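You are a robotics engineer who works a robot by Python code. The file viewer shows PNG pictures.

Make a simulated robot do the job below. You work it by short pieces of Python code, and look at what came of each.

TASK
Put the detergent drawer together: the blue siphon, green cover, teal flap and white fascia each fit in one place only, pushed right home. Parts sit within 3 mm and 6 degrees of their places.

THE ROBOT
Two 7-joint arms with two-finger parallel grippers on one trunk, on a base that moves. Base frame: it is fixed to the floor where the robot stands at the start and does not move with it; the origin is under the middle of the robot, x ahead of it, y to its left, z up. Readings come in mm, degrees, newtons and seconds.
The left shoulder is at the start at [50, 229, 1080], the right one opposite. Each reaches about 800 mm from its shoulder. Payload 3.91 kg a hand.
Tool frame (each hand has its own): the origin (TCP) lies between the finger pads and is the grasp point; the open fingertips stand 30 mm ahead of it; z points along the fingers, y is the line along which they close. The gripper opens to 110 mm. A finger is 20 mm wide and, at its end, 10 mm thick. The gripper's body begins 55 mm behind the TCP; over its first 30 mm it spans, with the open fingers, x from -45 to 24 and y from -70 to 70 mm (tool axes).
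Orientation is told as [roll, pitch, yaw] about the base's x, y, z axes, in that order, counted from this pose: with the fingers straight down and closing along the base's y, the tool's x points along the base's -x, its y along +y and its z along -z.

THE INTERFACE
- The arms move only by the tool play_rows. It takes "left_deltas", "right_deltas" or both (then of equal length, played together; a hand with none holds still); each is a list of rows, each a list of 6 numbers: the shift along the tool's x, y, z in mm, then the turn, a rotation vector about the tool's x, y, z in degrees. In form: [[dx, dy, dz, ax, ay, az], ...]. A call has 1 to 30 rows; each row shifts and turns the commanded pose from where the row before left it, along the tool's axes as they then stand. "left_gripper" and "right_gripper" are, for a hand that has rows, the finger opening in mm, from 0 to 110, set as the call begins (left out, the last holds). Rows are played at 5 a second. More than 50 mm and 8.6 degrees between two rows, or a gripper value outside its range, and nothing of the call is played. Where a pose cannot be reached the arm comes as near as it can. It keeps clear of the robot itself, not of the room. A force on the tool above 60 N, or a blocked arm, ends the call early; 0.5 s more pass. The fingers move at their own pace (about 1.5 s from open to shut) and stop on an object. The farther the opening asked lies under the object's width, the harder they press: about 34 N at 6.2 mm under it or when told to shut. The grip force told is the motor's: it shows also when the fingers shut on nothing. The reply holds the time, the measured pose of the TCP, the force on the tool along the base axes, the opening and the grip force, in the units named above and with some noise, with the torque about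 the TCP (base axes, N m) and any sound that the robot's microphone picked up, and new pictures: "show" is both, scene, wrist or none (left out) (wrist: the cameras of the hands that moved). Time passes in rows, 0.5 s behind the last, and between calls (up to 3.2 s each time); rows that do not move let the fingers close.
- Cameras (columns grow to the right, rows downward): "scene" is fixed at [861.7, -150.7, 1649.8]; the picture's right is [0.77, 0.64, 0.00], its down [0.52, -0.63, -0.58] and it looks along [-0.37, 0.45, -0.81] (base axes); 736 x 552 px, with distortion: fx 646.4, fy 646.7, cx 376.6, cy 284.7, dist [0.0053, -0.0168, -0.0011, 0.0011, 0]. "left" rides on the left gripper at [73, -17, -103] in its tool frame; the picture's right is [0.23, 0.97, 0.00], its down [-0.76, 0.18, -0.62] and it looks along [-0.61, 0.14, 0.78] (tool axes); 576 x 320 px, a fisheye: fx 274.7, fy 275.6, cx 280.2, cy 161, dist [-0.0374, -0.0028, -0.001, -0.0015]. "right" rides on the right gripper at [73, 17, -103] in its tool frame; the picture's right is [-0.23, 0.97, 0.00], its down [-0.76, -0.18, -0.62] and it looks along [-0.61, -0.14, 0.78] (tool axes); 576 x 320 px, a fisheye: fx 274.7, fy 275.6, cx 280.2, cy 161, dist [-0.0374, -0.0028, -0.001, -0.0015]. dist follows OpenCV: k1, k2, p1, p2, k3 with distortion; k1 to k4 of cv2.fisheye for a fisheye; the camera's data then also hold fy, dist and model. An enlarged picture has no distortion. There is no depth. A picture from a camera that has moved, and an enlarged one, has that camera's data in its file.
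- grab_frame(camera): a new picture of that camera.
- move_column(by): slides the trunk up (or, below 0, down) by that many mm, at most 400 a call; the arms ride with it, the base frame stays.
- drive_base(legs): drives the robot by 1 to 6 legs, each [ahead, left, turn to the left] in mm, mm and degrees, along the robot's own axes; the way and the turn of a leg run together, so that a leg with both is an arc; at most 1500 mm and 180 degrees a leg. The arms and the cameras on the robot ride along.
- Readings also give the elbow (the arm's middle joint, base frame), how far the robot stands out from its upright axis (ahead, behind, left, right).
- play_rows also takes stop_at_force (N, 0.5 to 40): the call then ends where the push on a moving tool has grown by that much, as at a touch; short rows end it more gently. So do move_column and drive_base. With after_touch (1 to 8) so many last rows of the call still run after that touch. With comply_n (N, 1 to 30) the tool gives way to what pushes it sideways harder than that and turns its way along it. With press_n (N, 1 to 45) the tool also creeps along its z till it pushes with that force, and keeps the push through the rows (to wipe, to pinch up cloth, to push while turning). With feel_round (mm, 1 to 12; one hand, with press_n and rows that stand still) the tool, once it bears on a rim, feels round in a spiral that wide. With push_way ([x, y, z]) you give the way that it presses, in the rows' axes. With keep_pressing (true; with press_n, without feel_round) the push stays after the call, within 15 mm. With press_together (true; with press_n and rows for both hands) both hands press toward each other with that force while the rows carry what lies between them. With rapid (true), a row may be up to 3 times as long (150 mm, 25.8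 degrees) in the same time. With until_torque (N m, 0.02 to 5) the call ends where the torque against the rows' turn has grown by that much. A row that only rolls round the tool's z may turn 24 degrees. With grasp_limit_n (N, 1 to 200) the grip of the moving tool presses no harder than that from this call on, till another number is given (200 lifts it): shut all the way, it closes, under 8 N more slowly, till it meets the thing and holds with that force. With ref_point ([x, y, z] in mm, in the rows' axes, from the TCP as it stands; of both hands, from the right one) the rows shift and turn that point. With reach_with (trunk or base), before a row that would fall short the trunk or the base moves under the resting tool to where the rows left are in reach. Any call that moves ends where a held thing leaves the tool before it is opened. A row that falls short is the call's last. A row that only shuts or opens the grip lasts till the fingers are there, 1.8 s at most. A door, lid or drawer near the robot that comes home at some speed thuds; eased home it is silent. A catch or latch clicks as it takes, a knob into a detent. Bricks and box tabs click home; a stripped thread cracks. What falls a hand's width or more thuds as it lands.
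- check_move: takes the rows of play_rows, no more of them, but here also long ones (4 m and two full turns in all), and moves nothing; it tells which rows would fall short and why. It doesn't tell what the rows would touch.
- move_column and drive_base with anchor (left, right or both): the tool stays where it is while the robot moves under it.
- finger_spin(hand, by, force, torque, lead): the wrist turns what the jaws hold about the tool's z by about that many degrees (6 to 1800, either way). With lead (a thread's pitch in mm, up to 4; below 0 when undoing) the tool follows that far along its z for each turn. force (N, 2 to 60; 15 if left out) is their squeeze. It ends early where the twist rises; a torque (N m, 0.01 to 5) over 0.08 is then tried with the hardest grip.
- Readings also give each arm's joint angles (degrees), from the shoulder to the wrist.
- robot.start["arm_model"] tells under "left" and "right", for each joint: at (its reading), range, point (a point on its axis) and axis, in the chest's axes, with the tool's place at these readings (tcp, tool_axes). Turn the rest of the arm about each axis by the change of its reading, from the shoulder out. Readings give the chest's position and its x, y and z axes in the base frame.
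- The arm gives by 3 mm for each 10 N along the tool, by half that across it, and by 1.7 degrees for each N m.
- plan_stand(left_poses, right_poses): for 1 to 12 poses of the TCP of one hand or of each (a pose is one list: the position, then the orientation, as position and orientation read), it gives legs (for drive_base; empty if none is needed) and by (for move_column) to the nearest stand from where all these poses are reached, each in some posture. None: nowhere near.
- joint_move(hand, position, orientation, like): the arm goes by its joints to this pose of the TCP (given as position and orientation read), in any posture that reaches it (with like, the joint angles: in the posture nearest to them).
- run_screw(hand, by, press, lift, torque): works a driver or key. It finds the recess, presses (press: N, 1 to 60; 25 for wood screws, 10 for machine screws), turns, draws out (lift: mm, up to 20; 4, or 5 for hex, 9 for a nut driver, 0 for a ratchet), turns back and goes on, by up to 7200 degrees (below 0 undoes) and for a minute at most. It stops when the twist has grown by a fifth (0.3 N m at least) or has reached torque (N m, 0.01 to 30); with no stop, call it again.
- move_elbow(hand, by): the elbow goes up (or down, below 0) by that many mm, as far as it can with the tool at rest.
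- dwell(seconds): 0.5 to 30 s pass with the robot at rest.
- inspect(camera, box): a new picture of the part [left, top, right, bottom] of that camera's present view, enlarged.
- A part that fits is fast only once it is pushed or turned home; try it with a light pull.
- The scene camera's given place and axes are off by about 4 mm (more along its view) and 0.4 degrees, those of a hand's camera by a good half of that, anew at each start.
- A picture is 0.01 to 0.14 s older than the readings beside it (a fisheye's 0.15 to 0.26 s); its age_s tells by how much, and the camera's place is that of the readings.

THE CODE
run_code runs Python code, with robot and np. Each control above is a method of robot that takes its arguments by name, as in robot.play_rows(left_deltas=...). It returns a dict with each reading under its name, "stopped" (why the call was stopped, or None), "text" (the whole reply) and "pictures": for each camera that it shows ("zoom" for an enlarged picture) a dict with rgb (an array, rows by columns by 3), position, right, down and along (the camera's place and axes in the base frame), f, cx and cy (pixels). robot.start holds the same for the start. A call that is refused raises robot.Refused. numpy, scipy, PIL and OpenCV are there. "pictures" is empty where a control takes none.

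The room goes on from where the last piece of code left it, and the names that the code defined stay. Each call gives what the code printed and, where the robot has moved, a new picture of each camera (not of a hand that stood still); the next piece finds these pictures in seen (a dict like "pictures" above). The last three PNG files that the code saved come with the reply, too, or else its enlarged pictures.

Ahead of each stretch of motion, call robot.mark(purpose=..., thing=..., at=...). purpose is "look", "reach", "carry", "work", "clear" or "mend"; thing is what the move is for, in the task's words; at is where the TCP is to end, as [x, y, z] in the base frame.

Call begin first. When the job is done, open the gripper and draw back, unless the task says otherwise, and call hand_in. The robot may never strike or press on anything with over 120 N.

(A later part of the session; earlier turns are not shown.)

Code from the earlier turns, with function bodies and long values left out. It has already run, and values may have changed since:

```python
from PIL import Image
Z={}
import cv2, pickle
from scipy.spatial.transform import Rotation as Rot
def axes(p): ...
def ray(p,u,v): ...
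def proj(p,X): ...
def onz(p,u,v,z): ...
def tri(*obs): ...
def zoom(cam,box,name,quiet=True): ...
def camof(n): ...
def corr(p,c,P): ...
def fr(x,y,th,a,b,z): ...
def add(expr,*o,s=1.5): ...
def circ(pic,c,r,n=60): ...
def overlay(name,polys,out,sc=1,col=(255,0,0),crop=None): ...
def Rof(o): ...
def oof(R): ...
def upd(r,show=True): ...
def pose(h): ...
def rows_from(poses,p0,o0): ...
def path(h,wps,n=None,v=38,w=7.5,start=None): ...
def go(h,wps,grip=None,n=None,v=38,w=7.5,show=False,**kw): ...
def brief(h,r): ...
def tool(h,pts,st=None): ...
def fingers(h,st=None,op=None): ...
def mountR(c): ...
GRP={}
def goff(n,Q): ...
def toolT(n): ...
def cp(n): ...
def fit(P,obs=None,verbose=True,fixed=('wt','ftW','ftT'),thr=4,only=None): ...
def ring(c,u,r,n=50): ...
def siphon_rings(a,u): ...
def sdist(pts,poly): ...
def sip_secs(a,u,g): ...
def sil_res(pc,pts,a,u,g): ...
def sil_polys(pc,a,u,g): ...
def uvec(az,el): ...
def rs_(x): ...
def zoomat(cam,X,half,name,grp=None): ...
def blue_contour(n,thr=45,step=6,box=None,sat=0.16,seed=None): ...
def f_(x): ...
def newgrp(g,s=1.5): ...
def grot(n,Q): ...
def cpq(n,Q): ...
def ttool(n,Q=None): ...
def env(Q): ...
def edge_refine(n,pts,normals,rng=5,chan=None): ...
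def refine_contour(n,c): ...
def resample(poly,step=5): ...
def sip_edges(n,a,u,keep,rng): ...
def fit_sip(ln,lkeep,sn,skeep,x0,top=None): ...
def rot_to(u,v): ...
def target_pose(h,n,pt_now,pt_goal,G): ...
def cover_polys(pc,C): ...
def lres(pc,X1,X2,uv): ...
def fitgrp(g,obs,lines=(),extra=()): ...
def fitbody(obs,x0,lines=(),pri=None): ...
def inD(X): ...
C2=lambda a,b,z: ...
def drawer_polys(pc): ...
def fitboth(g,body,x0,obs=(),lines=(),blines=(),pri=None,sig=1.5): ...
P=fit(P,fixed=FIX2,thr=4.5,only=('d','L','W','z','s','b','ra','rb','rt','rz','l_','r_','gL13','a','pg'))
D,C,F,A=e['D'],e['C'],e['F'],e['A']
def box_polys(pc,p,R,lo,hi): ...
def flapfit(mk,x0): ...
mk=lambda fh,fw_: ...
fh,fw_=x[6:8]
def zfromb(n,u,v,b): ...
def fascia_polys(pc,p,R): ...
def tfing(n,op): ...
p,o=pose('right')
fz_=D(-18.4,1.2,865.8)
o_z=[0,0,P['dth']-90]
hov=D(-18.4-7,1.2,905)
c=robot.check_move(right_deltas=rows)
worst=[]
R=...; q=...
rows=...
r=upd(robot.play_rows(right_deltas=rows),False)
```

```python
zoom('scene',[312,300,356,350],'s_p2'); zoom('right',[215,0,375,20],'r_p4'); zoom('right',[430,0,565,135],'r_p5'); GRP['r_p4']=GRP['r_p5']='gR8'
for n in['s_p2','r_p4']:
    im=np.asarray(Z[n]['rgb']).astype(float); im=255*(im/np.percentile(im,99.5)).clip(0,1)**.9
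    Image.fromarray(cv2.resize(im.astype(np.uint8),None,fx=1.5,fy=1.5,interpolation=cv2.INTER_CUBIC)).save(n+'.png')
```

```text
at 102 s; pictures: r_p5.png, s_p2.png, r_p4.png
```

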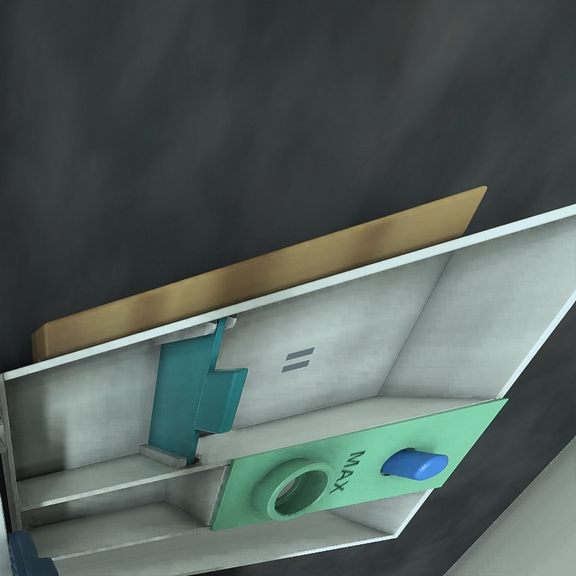

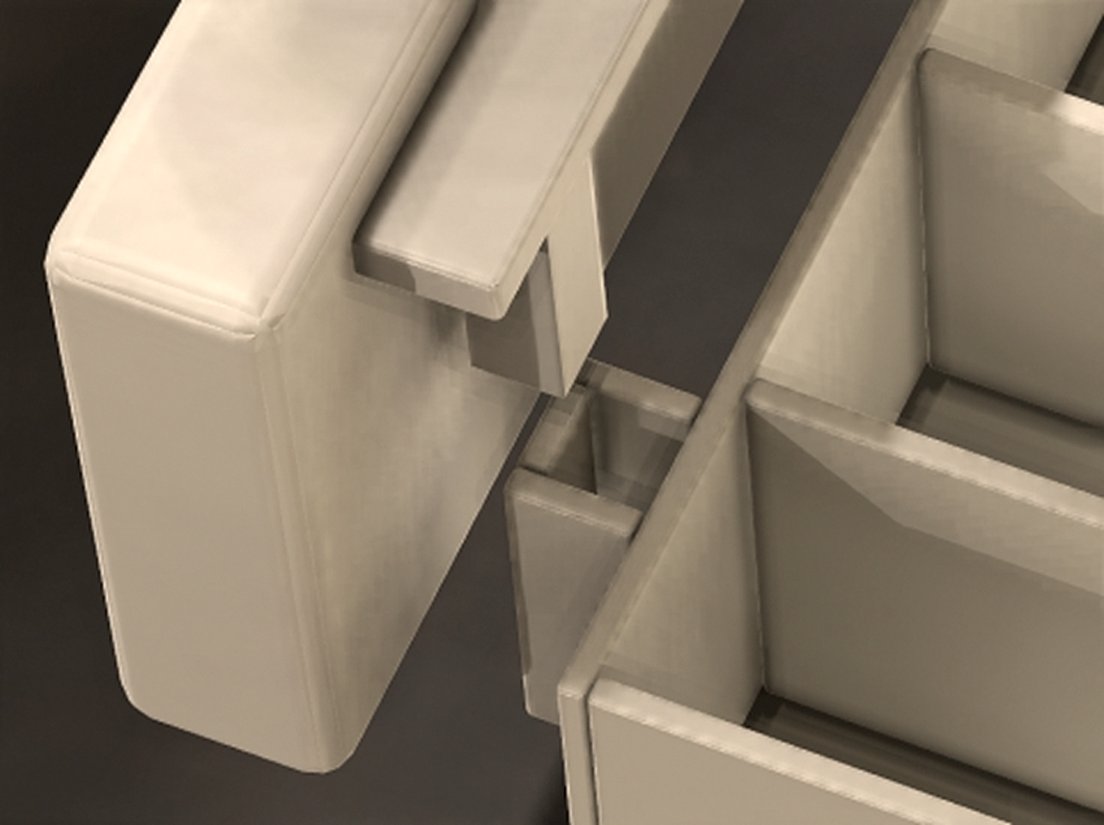

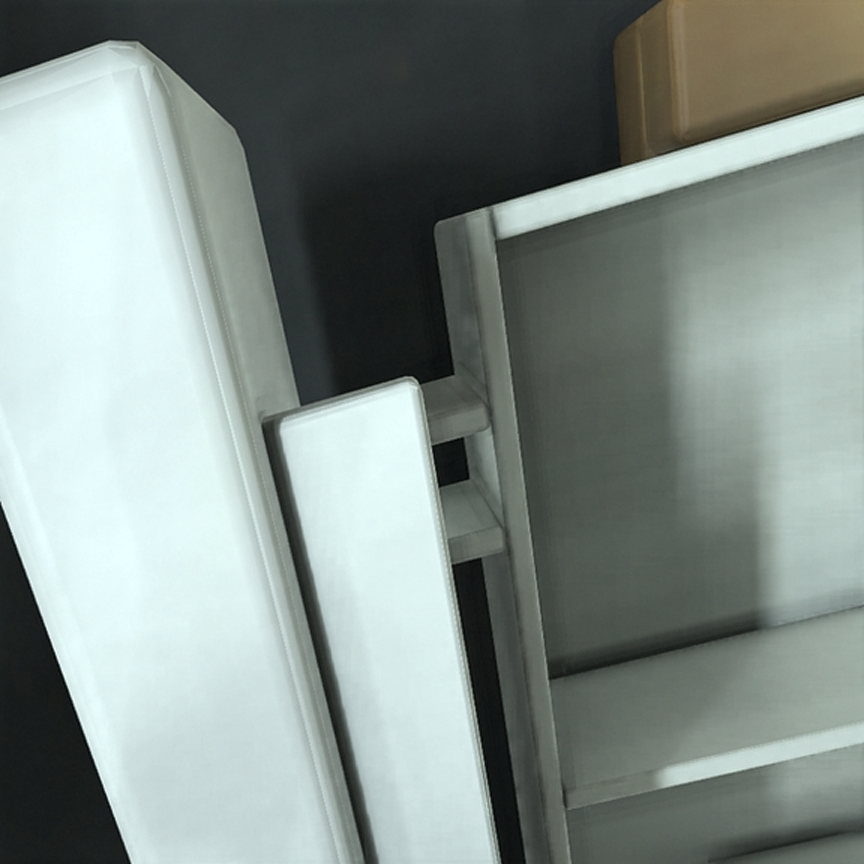

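```python
h=P['aT']/2; zb_=P['abz']-P['az']; e1,e2=P['ao']-P['abW']/2,P['ao']+P['abW']/2; bk=h+P['abD']; zp=P['pgz2']-P['az']; g2=P['pg2']; w2=P['pgw']/2
k=1/1.5
def K(u,v): return (u+.5)*k-.5,(v+.5)*k-.5
body=[((e2,bk,zb_),'s_p2',*K(497,285)),((e2,bk,zb_-P['abT']),'s_p2',*K(502,319)),((e2,h,zb_),'s_p2',*K(353,243)),
 ((g2+w2,h+P['pgb'],zp),'s_p2',*K(564,398)),((g2-w2,h+P['pgb'],zp),'s_p2',*K(608,317)),((g2+w2,h+P['pgf'],zp),'s_p2',*K(471,368)),
 ((e1,bk,zb_),'r_p4',*K(418,379)),((e1,bk,zb_),'r_p2',293,45),((e2,bk,zb_),'r_p2',379,562)]
blines=[((P['aW']/2,-h,-10),(P['aW']/2,-h,-60),'s_p2',[])]
dobs=[('D(0,W/2,zt)','r_p4',*K(465,213)),('D(0,sbo,szt)','r_p4',*K(486,400)),('D(0,sbo-swt,szt)','r_p4',*K(490,428)),('D(0,sbi+swt,szt)','r_p4',*K(502,524)),('D(0,sbi,szt)','r_p4',*K(505,551)),('D(2.8,b1-1.4,zt)','r_p4',*K(567,809)),('D(0,W/2,zb)','r_p4',*K(434,221)),
 ('D(L,-W/2,zt)','r_p5',397,538),('D(172.46,40.45,782.9)','r_p5',288,354)]
dl=[('D(2.8,60,zt)','D(2.8,-20,zt)','r_p3',[(134,0),(184,425)]),('D(20,-W/2,zt)','D(100,-W/2,zt)','r_p2',[(484,464),(575,448)]),('D(20,b2-1.4,zt)','D(100,b2-1.4,zt)','r_p3',[(275,514),(575,455)])]
P.update({'gR8_'+k_:P['gR6_'+k_] for k_ in 'xyzabc'})
pa,Ra=fitboth('gR8',body,[455,248,885,0,0,-72.5],obs=dobs,lines=dl)
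pt,Rt=ttool('r_p2'); print('hand',pt,oof(Rt),'bridge in tool',(pa+Ra@[4,P['abD']/2,zb_]-pt)@Rt)
pegs=lambda pa,Ra:[inD(pa+Ra@[g,h+(P['pgb']+P['pgf'])/2,z]) for z in(zp,zb_-P['abT']) for g in(P['pg1'],P['pg2'])]
print(pegs(pa,Ra))
def sock_polys(pc):
    out=[]
    for s in(1,-1):
        a0,a1,b0,b1_=-P['sa']+P['sft'],0,s*(P['sbi']+P['swt']),s*(P['sbo']-P['swt'])
        out.append(proj(pc,[D(a,b,P['szt']) for a,b in[(a0,b0),(a1,b0),(a1,b1_),(a0,b1_),(a0,b0)]]))
    return out
for n in['s_p2','r_p4','s_p1']: overlay(n,fascia_polys(cp(n),pa,Ra)+sock_polys(cp(n))+drawer_polys(cp(n))[:1],'o_'+n,1.5)
```

```text
body [451.13 249.44 885.94   0.36   0.33 -71.81] ± [0.16 0.16 0.34 0.33 0.3  0.12] grp [ 0.17 -0.31 -0.07 -0.14  0.05 -0.01]
res [ 0.7  2.4 -0.2  0.9 -3.2 -3.4  0.4  0.2 -1.2  0.2  1.7 -0.5 -0.5 -0.9  0.2  0.3  2.6  0.2 -1.2  0.8  1.4 -0.3  1.2 -0.4  1.5 -1.8  1.7 -3.1 -2.3
  2.6 -0.4  1.7 -0.7  0.1 -1.2  0.3  2.7  0.4  0.2 -0.1  0.9  0.5]
hand [458.66 247.07 906.5 ] [  0.2    0.31 -72.37] bridge in tool [ 0.49  0.58 25.73]
[array([-13.52,  45.08, 848.5 ]), array([-12.53, -45.03, 847.99]), array([-13.69,  44.92, 876.05]), array([-12.7 , -45.18, 875.54])]
at 102 s; pictures: o_s_p2.png, o_r_p4.png, o_s_p1.png
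```

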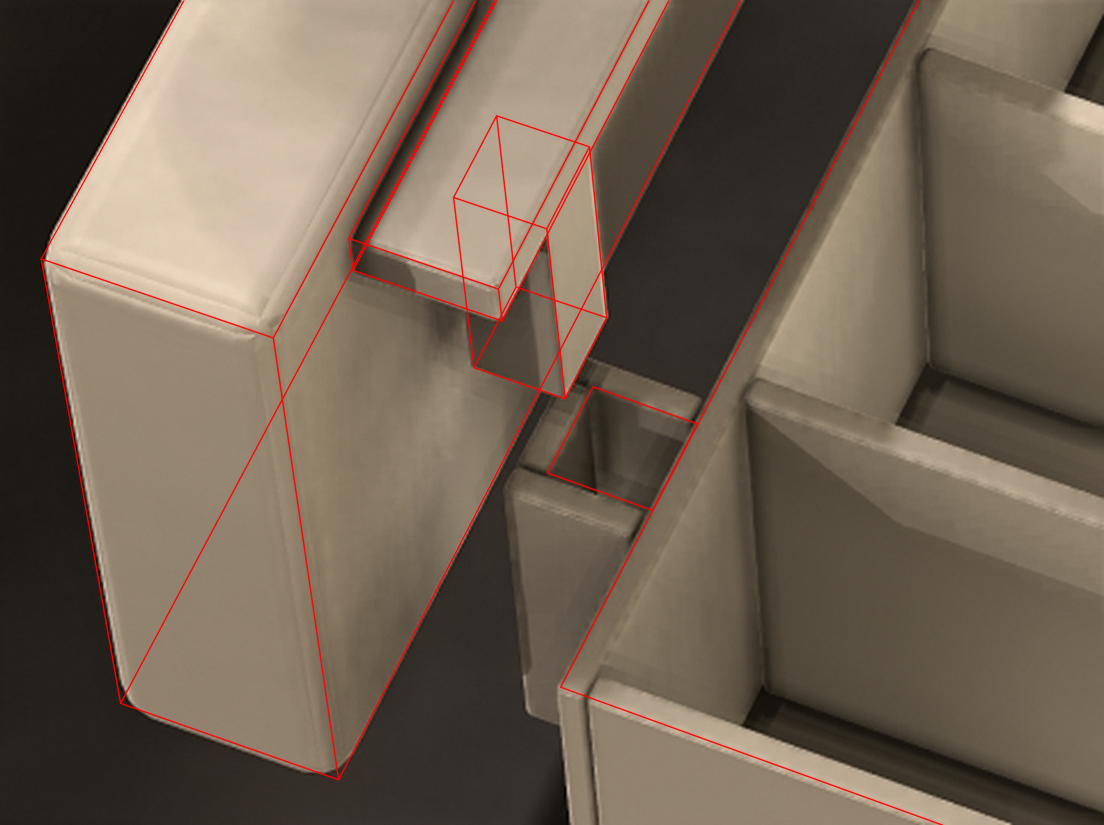

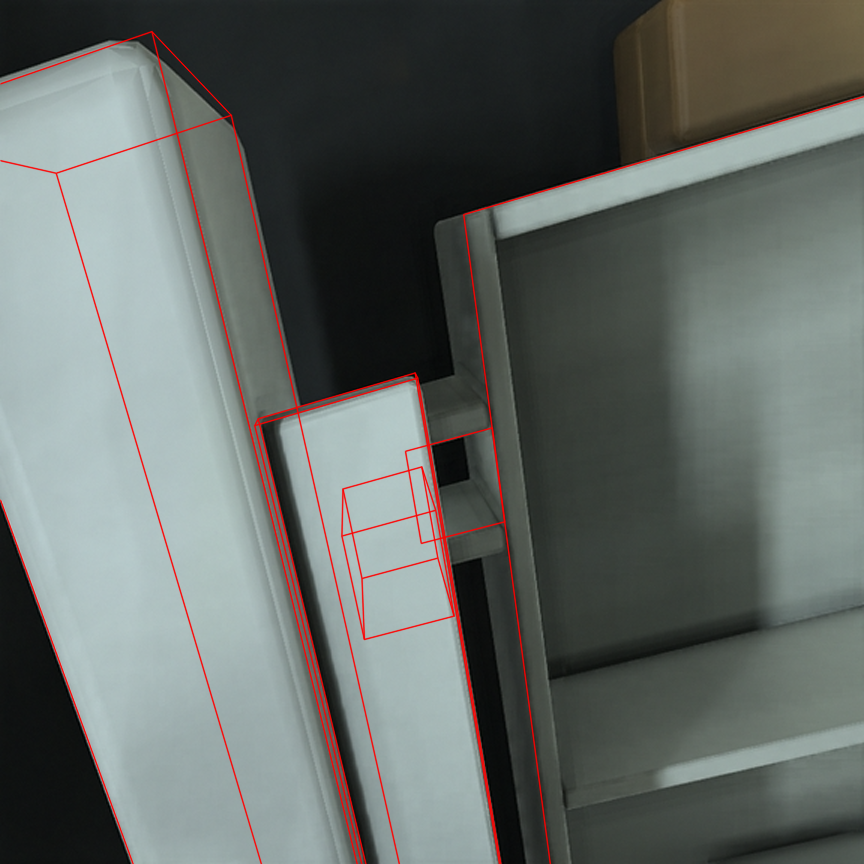

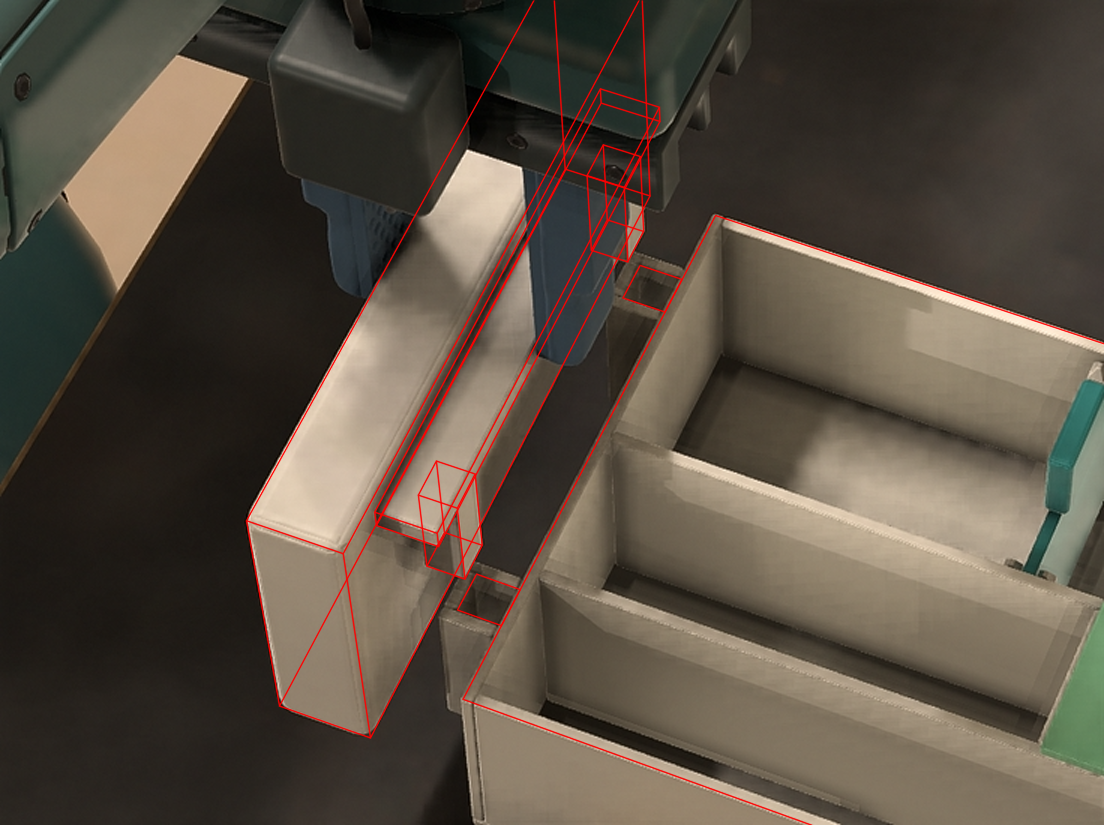

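```python
mid=pa+Ra@[(P['pg1']+P['pg2'])/2,h+(P['pgb']+P['pgf'])/2,zp]; Rgoal=Rot.from_euler('z',P['dth']-90,degrees=True).as_matrix()
pg,og=target_pose('right','r_p2',mid,D(-5.3,-.1,839.5),Rgoal@Ra.T); p,o=pose('right'); print(pg-p,og-o)
robot.mark(purpose='carry',thing='white fascia',at=[float(v) for v in pg-[0,0,32]])
rows=rows_from([(p+(pg-p)*[a,a,b],o+(og-o)*a) for a,b in((.25,.12),(.65,.4),(.92,.72),(1,.93),(1,1),(1,1),(1,1))],p,o)
r=upd(robot.play_rows(right_deltas=rows,stop_at_force=5),False); brief('right',r)
zoom('scene',[312,300,356,350],'s_q1'); zoom('right',[215,0,375,20],'r_q1'); zoom('right',[190,0,390,190],'r_q2'); GRP['r_q1']=GRP['r_q2']='gR9'; newgrp('gR9')
def bright(n,sc=1.5):
    im=np.asarray(Z[n]['rgb']).astype(float); im=255*(im/np.percentile(im,99.5)).clip(0,1)**.9
    Image.fromarray(cv2.resize(im.astype(np.uint8),None,fx=sc,fy=sc,interpolation=cv2.INTER_CUBIC)).save(n+'.png')
bright('s_q1'); bright('r_q1')
```

```text
[ 7.6   2.79 -8.66] [-0.35 -0.33 -0.64]
t 103.8 stopped None right [467.5, 248.9, 896.7] [-0.2, 0.0, -72.9] F [0.5, -0.8, -1.1] T [0.02, 0.0, -0.02] open 36.3 33.9
  > right joints allow a turn about the tool's z of: [180.0, -160.0]
at 104 s; pictures: scene, right, r_q2.png, s_q1.png, r_q1.png
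```

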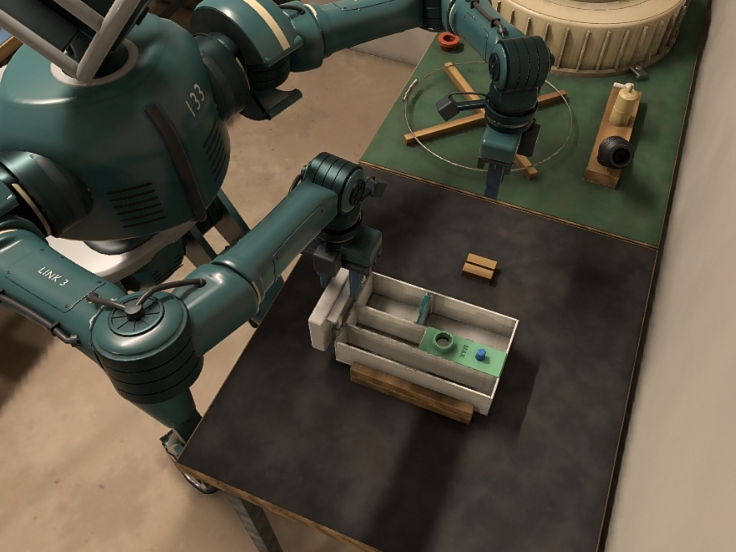

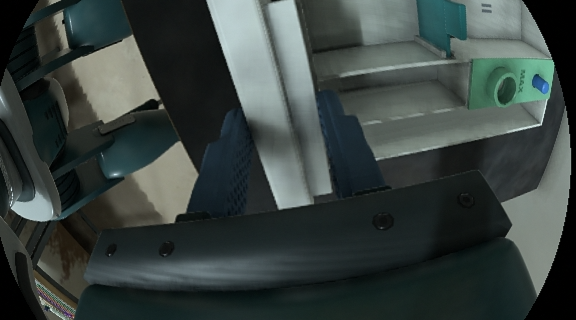

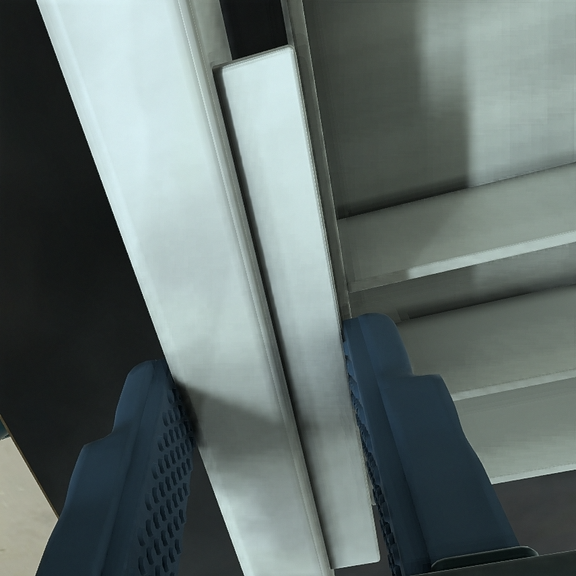

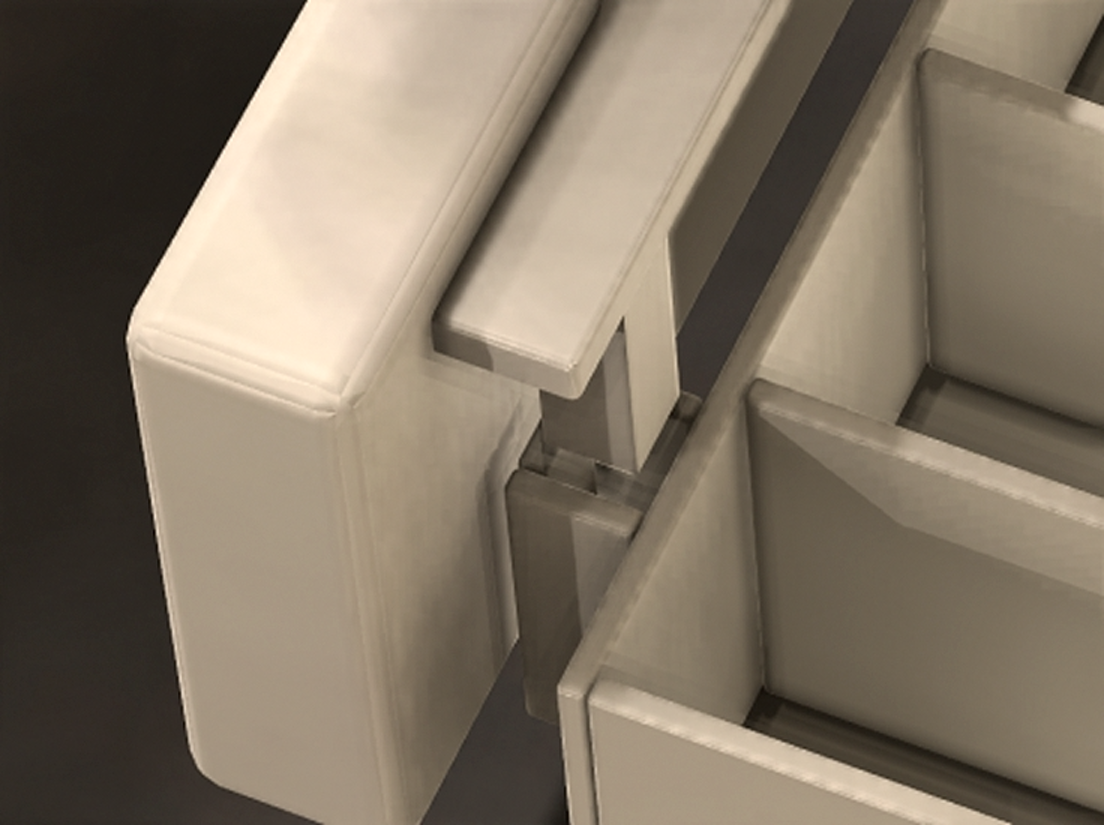

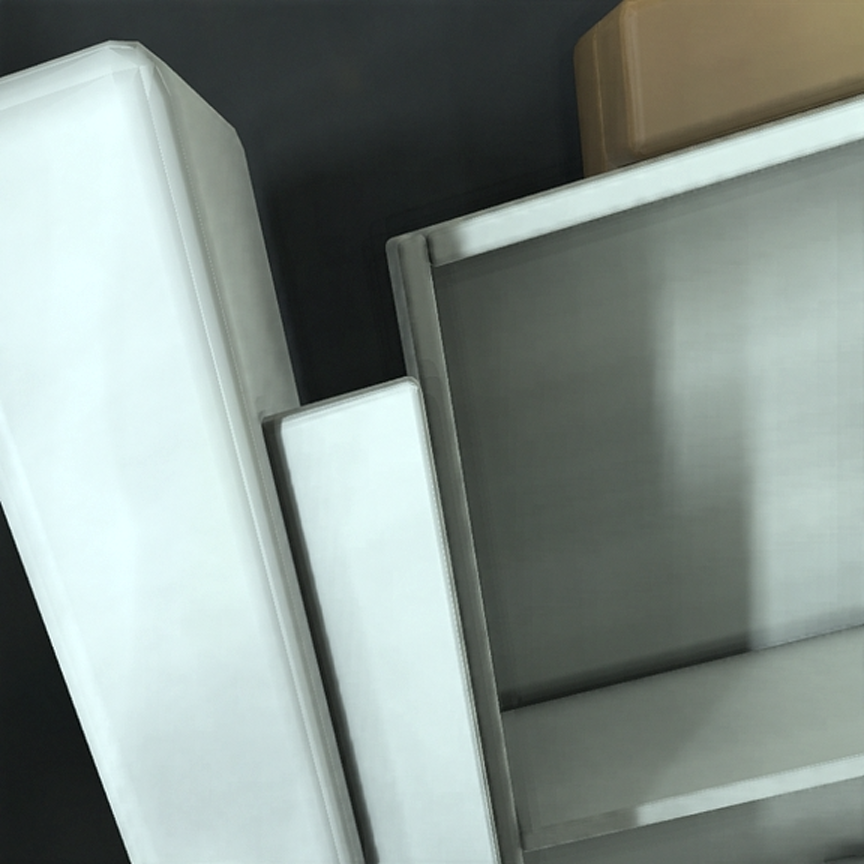

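```python
body=[((e2,bk,zb_),'s_q1',*K(573,365)),((e2,bk,zb_-P['abT']),'s_q1',*K(577,399)),((e2,h,zb_),'s_q1',*K(433,322)),
 ((g2+w2,h+P['pgb'],zp),'s_q1',*K(637,474)),((g2-w2,h+P['pgb'],zp),'s_q1',*K(680,394)),((g2+w2,h+P['pgf'],zp),'s_q1',*K(544,444)),
 ((e1,bk,zb_),'r_q1',*K(418,379)),((e1,bk,zb_),'r_q2',293,45),((e2,bk,zb_),'r_q2',379,562)]
dobs=[('D(0,W/2,zt)','r_q1',*K(397,238)),('D(2.8,b1-1.4,zt)','r_q1',*K(524,851)),('D(0,W/2,zb)','r_q1',*K(385,241))]
dl=[('D(2.8,60,zt)','D(2.8,-20,zt)','r_q2',[(303,0),(351,318)]),('D(20,-W/2,zt)','D(100,-W/2,zt)','r_q2',[(492,484),(575,469)]),('D(20,W/2,zt)','D(100,W/2,zt)','r_q1',[K(863,95)])]
P.update({'gR9_'+k_:P['gR8_'+k_] for k_ in 'xyzabc'})
pa,Ra=fitboth('gR9',body,[459,251,877,0,0,-72.5],obs=dobs,lines=dl)
print(pegs(pa,Ra))
```

```text
body [457.74 252.32 876.46  -0.03   0.32 -72.4 ] ± [0.17 0.17 0.35 0.34 0.31 0.13] grp [-0.28  0.39 -0.79  0.02  0.02 -0.  ]
res [ 1.   2.6  0.3  0.8 -4.6 -3.7 -0.1  0.5 -0.8  0.2  1.8 -0.8 -0.5 -0.8  0.2  0.3  1.3  0.3  0.7 -0.1 -1.5  1.5  0.3 -1.   0.8 -0.5 -1.1 -0.8  0.9]
[array([ -6.19,  45.62, 838.88]), array([ -6.13, -44.49, 838.37]), array([ -6.18,  45.46, 866.44]), array([ -6.11, -44.64, 865.93])]
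at 104 s; pictures: none, as the robot has not moved
```

```python
p,o=pose('right'); p_hover=p.copy(); dxy=D(.8,-.55,0)-D(0,0,0)
robot.mark(purpose='work',thing='white fascia',at=[float(v) for v in p+dxy-[0,0,31.4]])
rows=rows_from([(p+dxy-[0,0,dz],o) for dz in(.3,1.8,3.6,5.5,8,11,15,19,23,26)],p,o)
r=upd(robot.play_rows(right_deltas=rows,stop_at_force=7),False); brief('right',r); print(pose('right')[0]-p_hover)
zoom('scene',[305,300,356,360],'s_q3'); bright('s_q3')
```

```text
t 106.2 stopped None right [467.5, 249.1, 871.4] [-0.2, 0.0, -72.9] F [0.4, 0.5, -1.1] T [0.01, -0.01, 0.0] open 36.3 33.5
  > right joints allow a turn about the tool's z of: [180.0, -160.0]
[  0.    0.2 -25.3]
at 106 s; pictures: scene, right, s_q3.png
```

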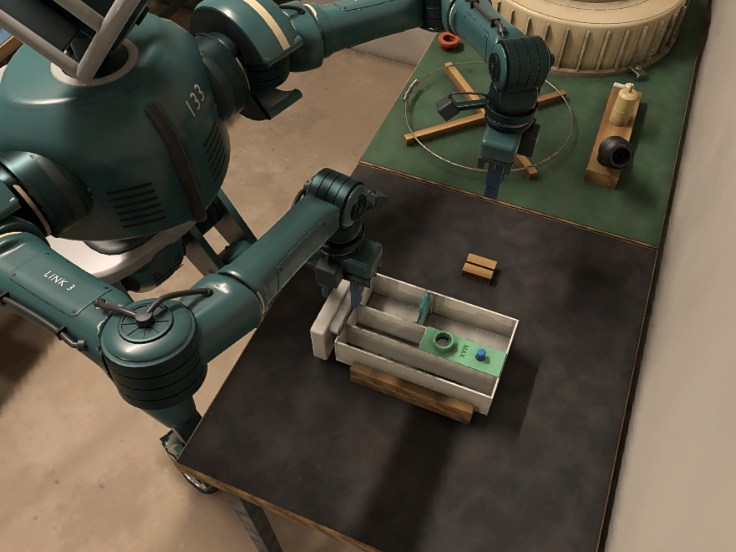

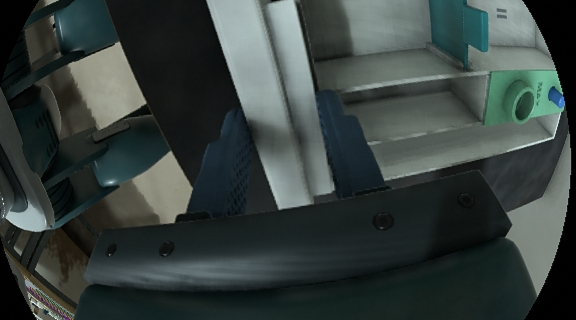

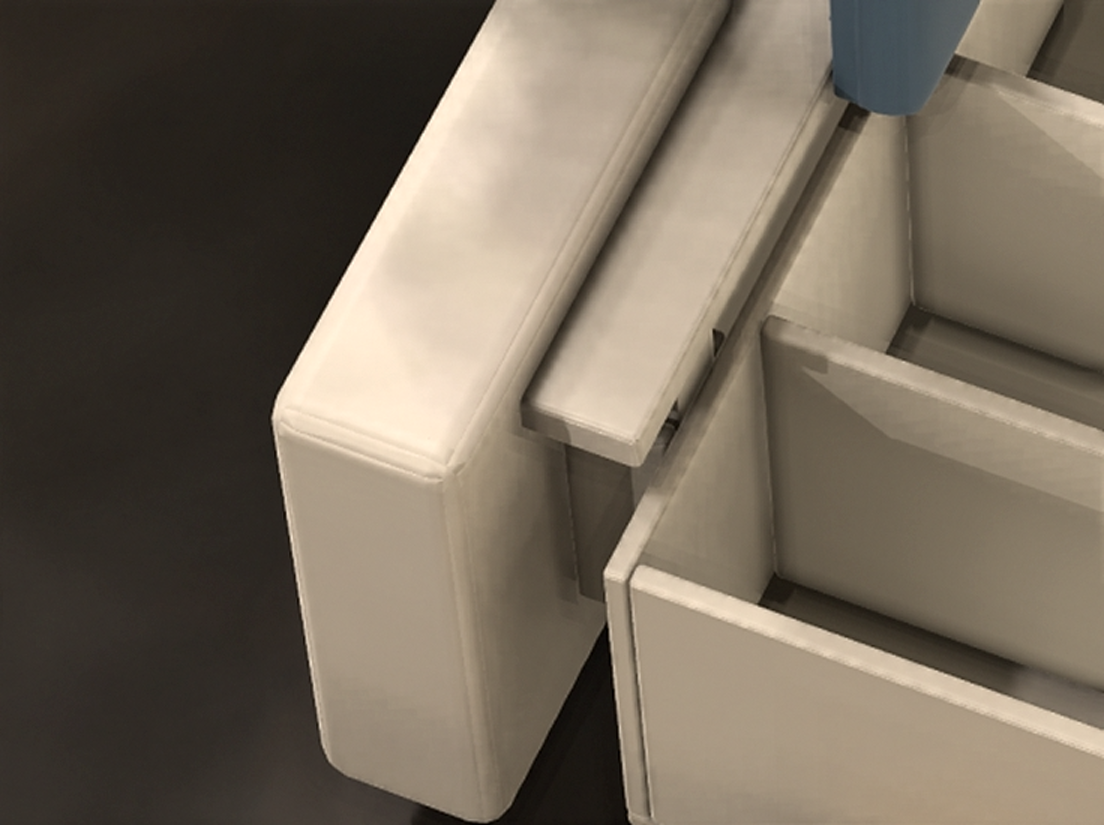

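```python
p,o=pose('right')
rows=rows_from([(p-[0,0,dz],o) for dz in(2,4,6,8,10,12,13.5,13.5,13.5)],p,o)
r=upd(robot.play_rows(right_deltas=rows,stop_at_force=24),False); brief('right',r); print(pose('right')[0]-p_hover)
zoom('right',[190,0,390,190],'r_q4'); zoom('scene',[305,300,356,360],'s_q4'); bright('s_q4')
```

```text
t 108.2 stopped None right [467.3, 248.4, 866.8] [-0.1, 0.0, -72.9] F [0.5, -3.4, 21.6] T [-0.16, 0.1, 0.02] open 36.3 34.1
  > right joints allow a turn about the tool's z of: [180.0, -160.0]
  > heard: snap
[ -0.2  -0.5 -29.9]
at 108 s; pictures: scene, right, r_q4.png, s_q4.png
```

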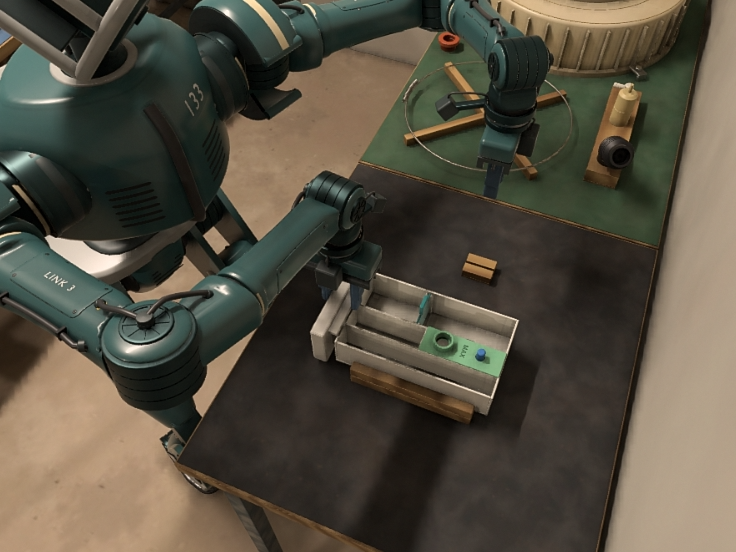

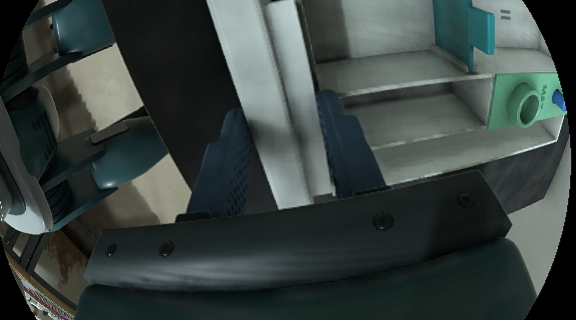

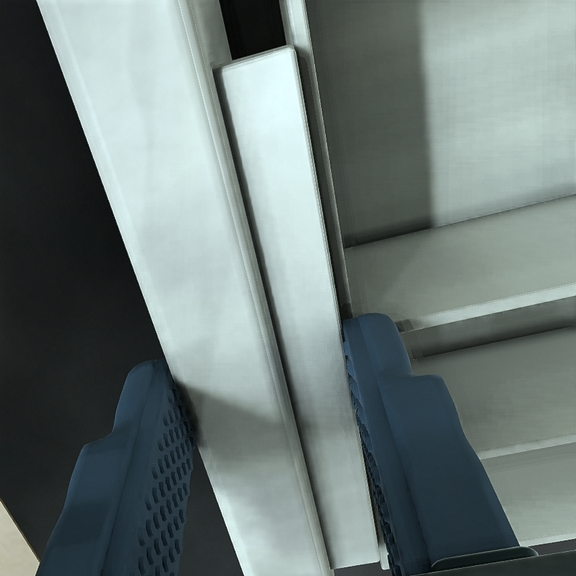

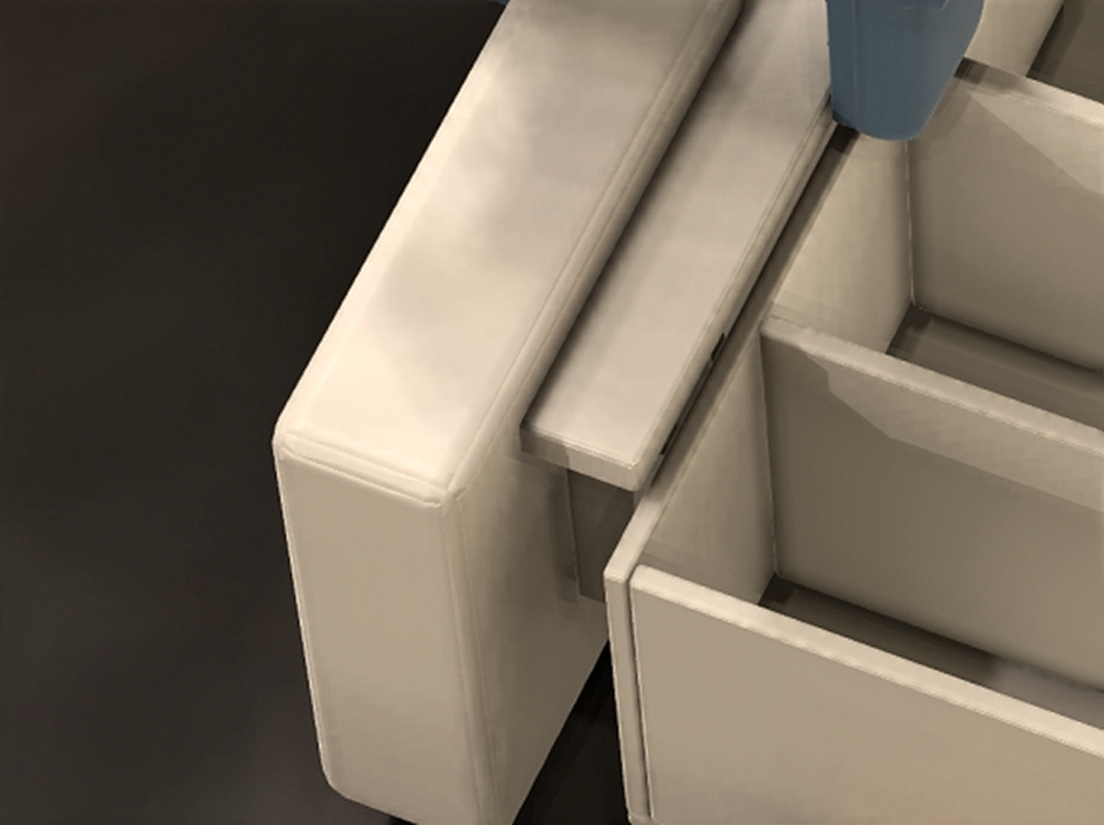

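```python
p,o=pose('right'); p_home=p.copy()
rows=rows_from([(p+[0,0,dz],o) for dz in(3.5,7,9.3,10.5,10.5,10.5,10.5)],p,o)
r=upd(robot.play_rows(right_deltas=rows),False); brief('right',r); print(pose('right')[0]-p_home,r.get('right_mean force'))
zoom('scene',[305,300,356,360],'s_q5'); bright('s_q5')
```

```text
t 109.7 stopped None right [467.3, 248.4, 866.8] [-0.2, 0.1, -72.8] F [-0.6, -0.4, 0.0] T [0.03, -0.11, -0.04] open 36.3 34.0
  > right joints allow a turn about the tool's z of: [180.0, -160.0]
[0. 0. 0.] [0.09, 0.32, -0.28]
at 110 s; pictures: scene, s_q5.png
```

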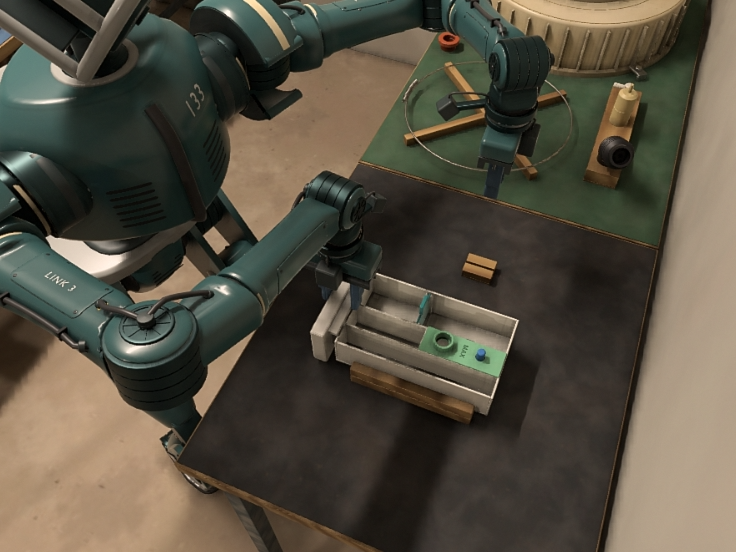

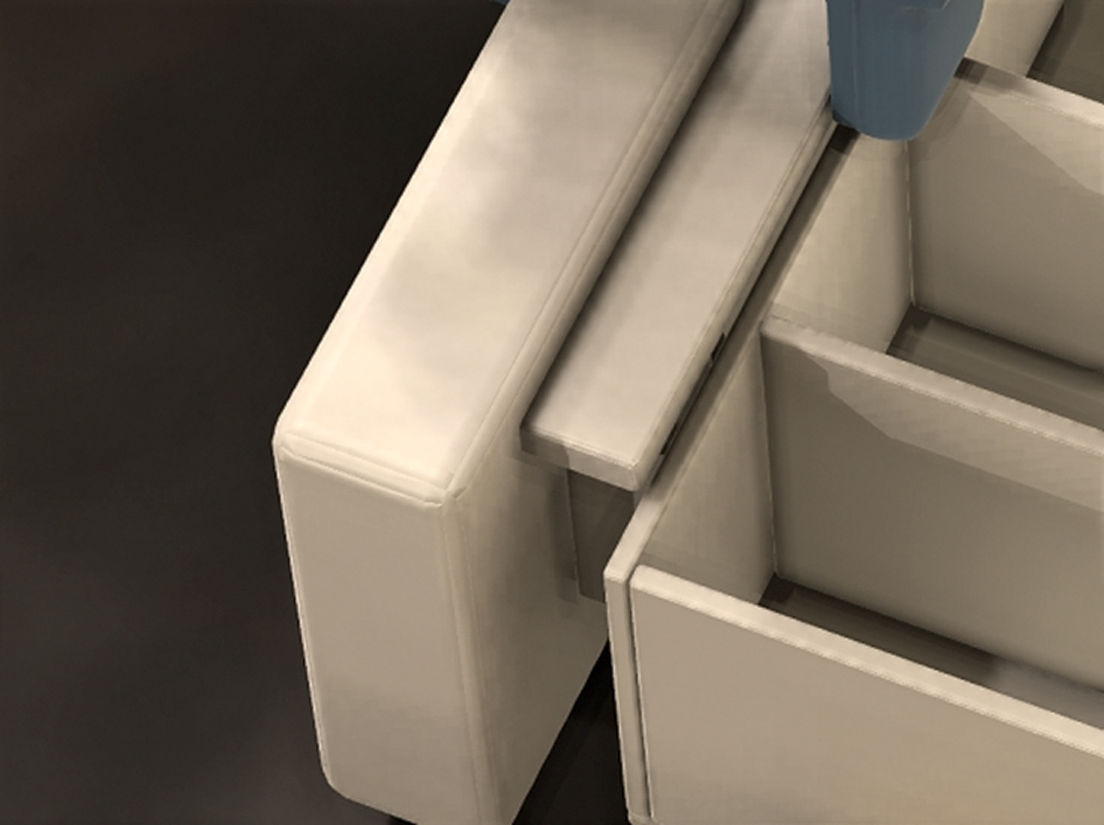

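```python
p,o=pose('right')
rows=rows_from([(p+[0,0,dz],o) for dz in(1.3,2.4,2.4,2.4,2.4)],p,o)
r=upd(robot.play_rows(right_deltas=rows),False); brief('right',r); print(pose('right')[0]-p_home,r.get('right_mean force'))
zoom('scene',[305,300,356,360],'s_q6'); print(np.abs(np.asarray(Z['s_q6']['rgb'],float)-np.asarray(Z['s_q5']['rgb'],float)).mean())
```

```text
t 110.8 stopped None right [467.3, 248.4, 866.8] [-0.2, 0.1, -72.8] F [-0.9, 0.3, -9.4] T [0.0, -0.05, 0.03] open 36.3 34.0
  > right joints allow a turn about the tool's z of: [180.0, -160.0]
[0. 0. 0.] [-1.08, 0.62, -9.25]
0.8603985507246377
at 111 s; pictures: scene, s_q6.png
```

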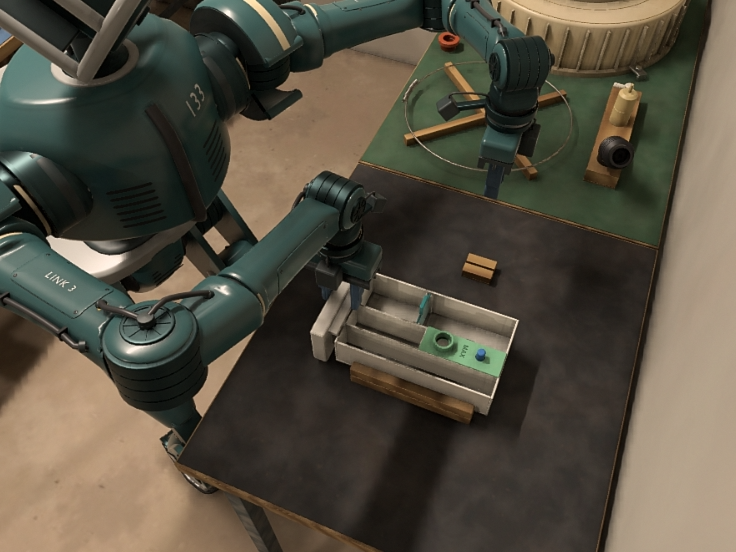

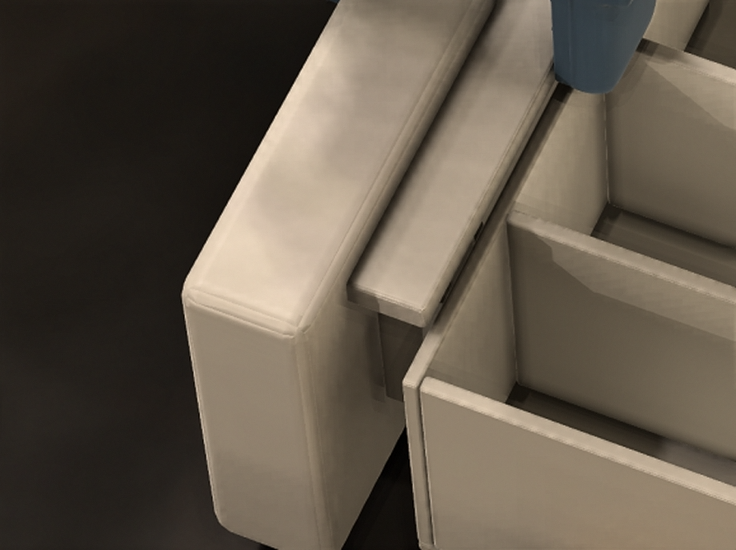

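```python
p,o=pose('right'); end=[470.,40.,1000.]
robot.mark(purpose='clear',thing='white fascia',at=end)
rows=rows_from([(p+[0,0,dz],o) for dz in(-2,-2,-2,4,16)],p,o)+path('right',[(p+[0,-25,70],[0,0,-68]),(end,[0,0,-45])],start=(p+[0,0,16],o))
c=robot.check_move(right_deltas=rows); print(c['text'])
if 'every row' in c['text']:
    r=upd(robot.play_rows(right_deltas=rows,right_gripper=70),False); brief('right',r)
    r=upd(robot.dwell(seconds=1),False)
    zoom('scene',[300,250,535,430],'s_z1'); zoom('scene',[400,280,460,345],'s_z2'); zoom('scene',[300,255,390,370],'s_z3')
```

```text
every row is in reach
t 114.2 stopped None right [469.7, 41.8, 1006.4] [-0.3, 0.0, -45.3] F [0.1, 0.3, 0.5] T [0.05, 0.01, -0.02] open 69.9 0.0
  > right joints allow a turn about the tool's z of: [260.0, -130.0]
at 115 s; pictures: scene, right, s_z1.png, s_z2.png, s_z3.png
```

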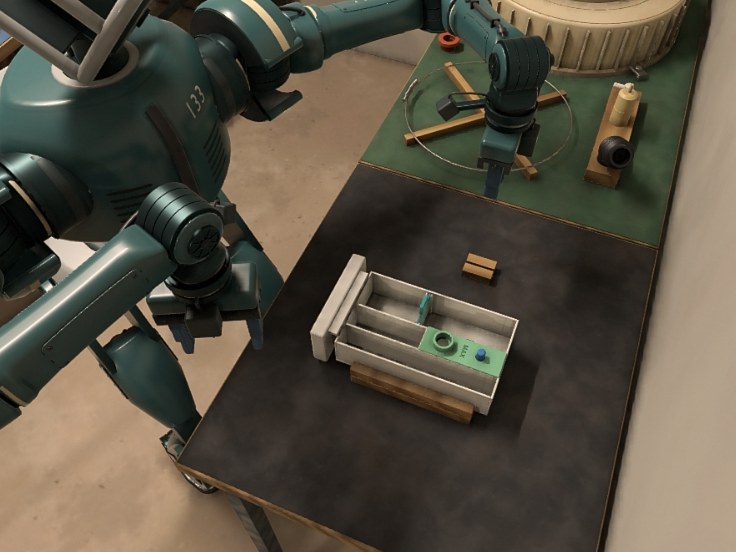

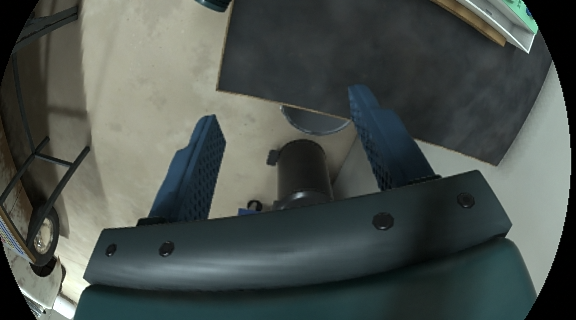

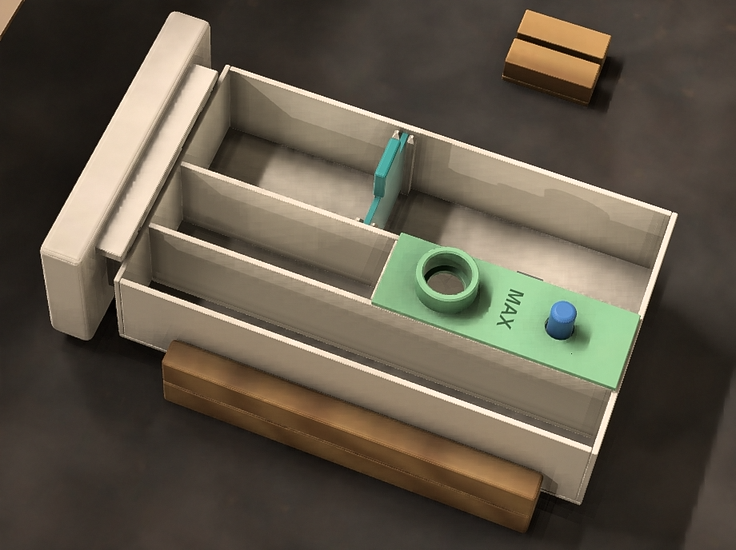

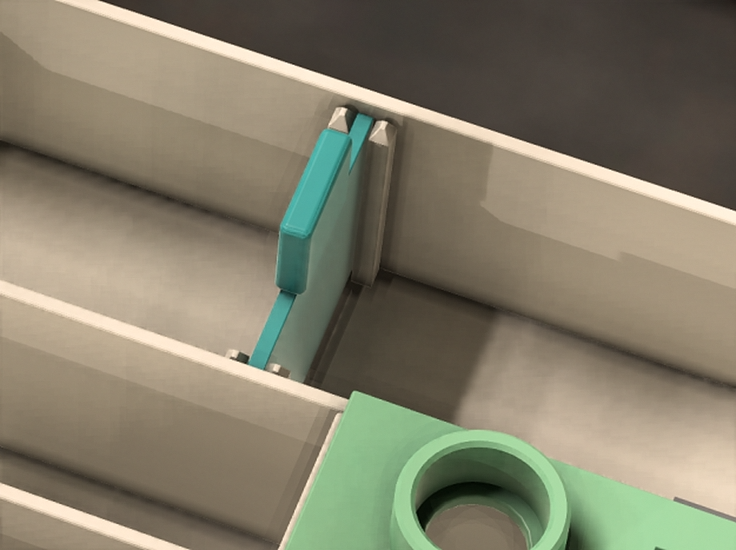

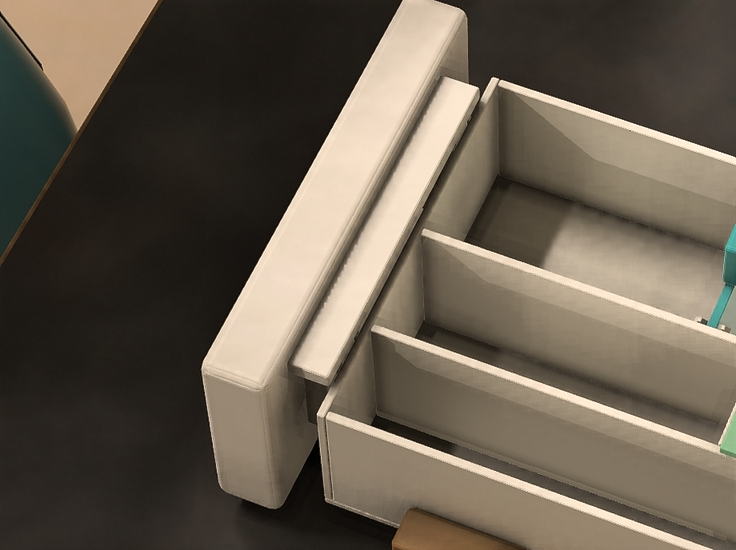

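```python
print('flap top (a,b,z)',zfromb('s_z2',288,293,36.3-12),'height',round(fh,1),'floor',round(P['zf'],1))
print('fascia bridge corners',zfromb('s_z3',329,377,-59.75),zfromb('s_z3',479,88,60.25),'home z',round(P['szt']+P['abT'],1))
print('cover corners',[inD(onz(cp('s_z1'),u,v,P['zt']+2.8)) for u,v in[(400,233),(372,301),(617,385),(640,314)]])
print('stem top',zfromb('s_z1',563,312,P['spb']),'pipe a',round(P['spa'],1))
print('drawer corner',inD(onz(cp('s_z1'),677,214,P['zt'])),P['L'],P['W']/2)
```

```text
flap top (a,b,z) [ 99.8   24.3  831.96] height 45.5 floor 783.5
fascia bridge corners [ -0.39 -59.75 840.95] [ -1.06  60.25 840.05] home z 839.8
cover corners [array([117.76,   5.58, 837.42]), array([118.31, -35.3 , 837.42]), array([237.97, -34.11, 837.42]), array([237.59,   6.31, 837.42])]
stem top [204.3  -14.81 851.13] pipe a 204.2
drawer corner [239.1   69.49 834.62] 238.9623430006647 69.7614360110148
at 115 s; pictures: none, as the robot has not moved
```

```python
zoom('scene',[412,300,440,330],'s_z4')
Image.fromarray(np.hstack([np.asarray(Z[n]['rgb']).astype(np.uint8)[130:480,140:480] for n in('s_m4','s_z4')])).resize((1360,700),Image.BICUBIC).save('cmp.png')
zoom('scene',[415,285,440,315],'s_z5')
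pc=cp('s_z5')
overlay('s_z5',[proj(pc,[D(101.4,6,z),D(101.4,66.5,z)]) for z in(783.3,830.)]+[proj(pc,[D(101.9,62.6,783.3),D(105.7,62.6,783.3),D(105.7,67,783.3)])],'o_z5',1.5)
```

```text
at 115 s; pictures: cmp.png, s_z5.png, o_z5.png
```

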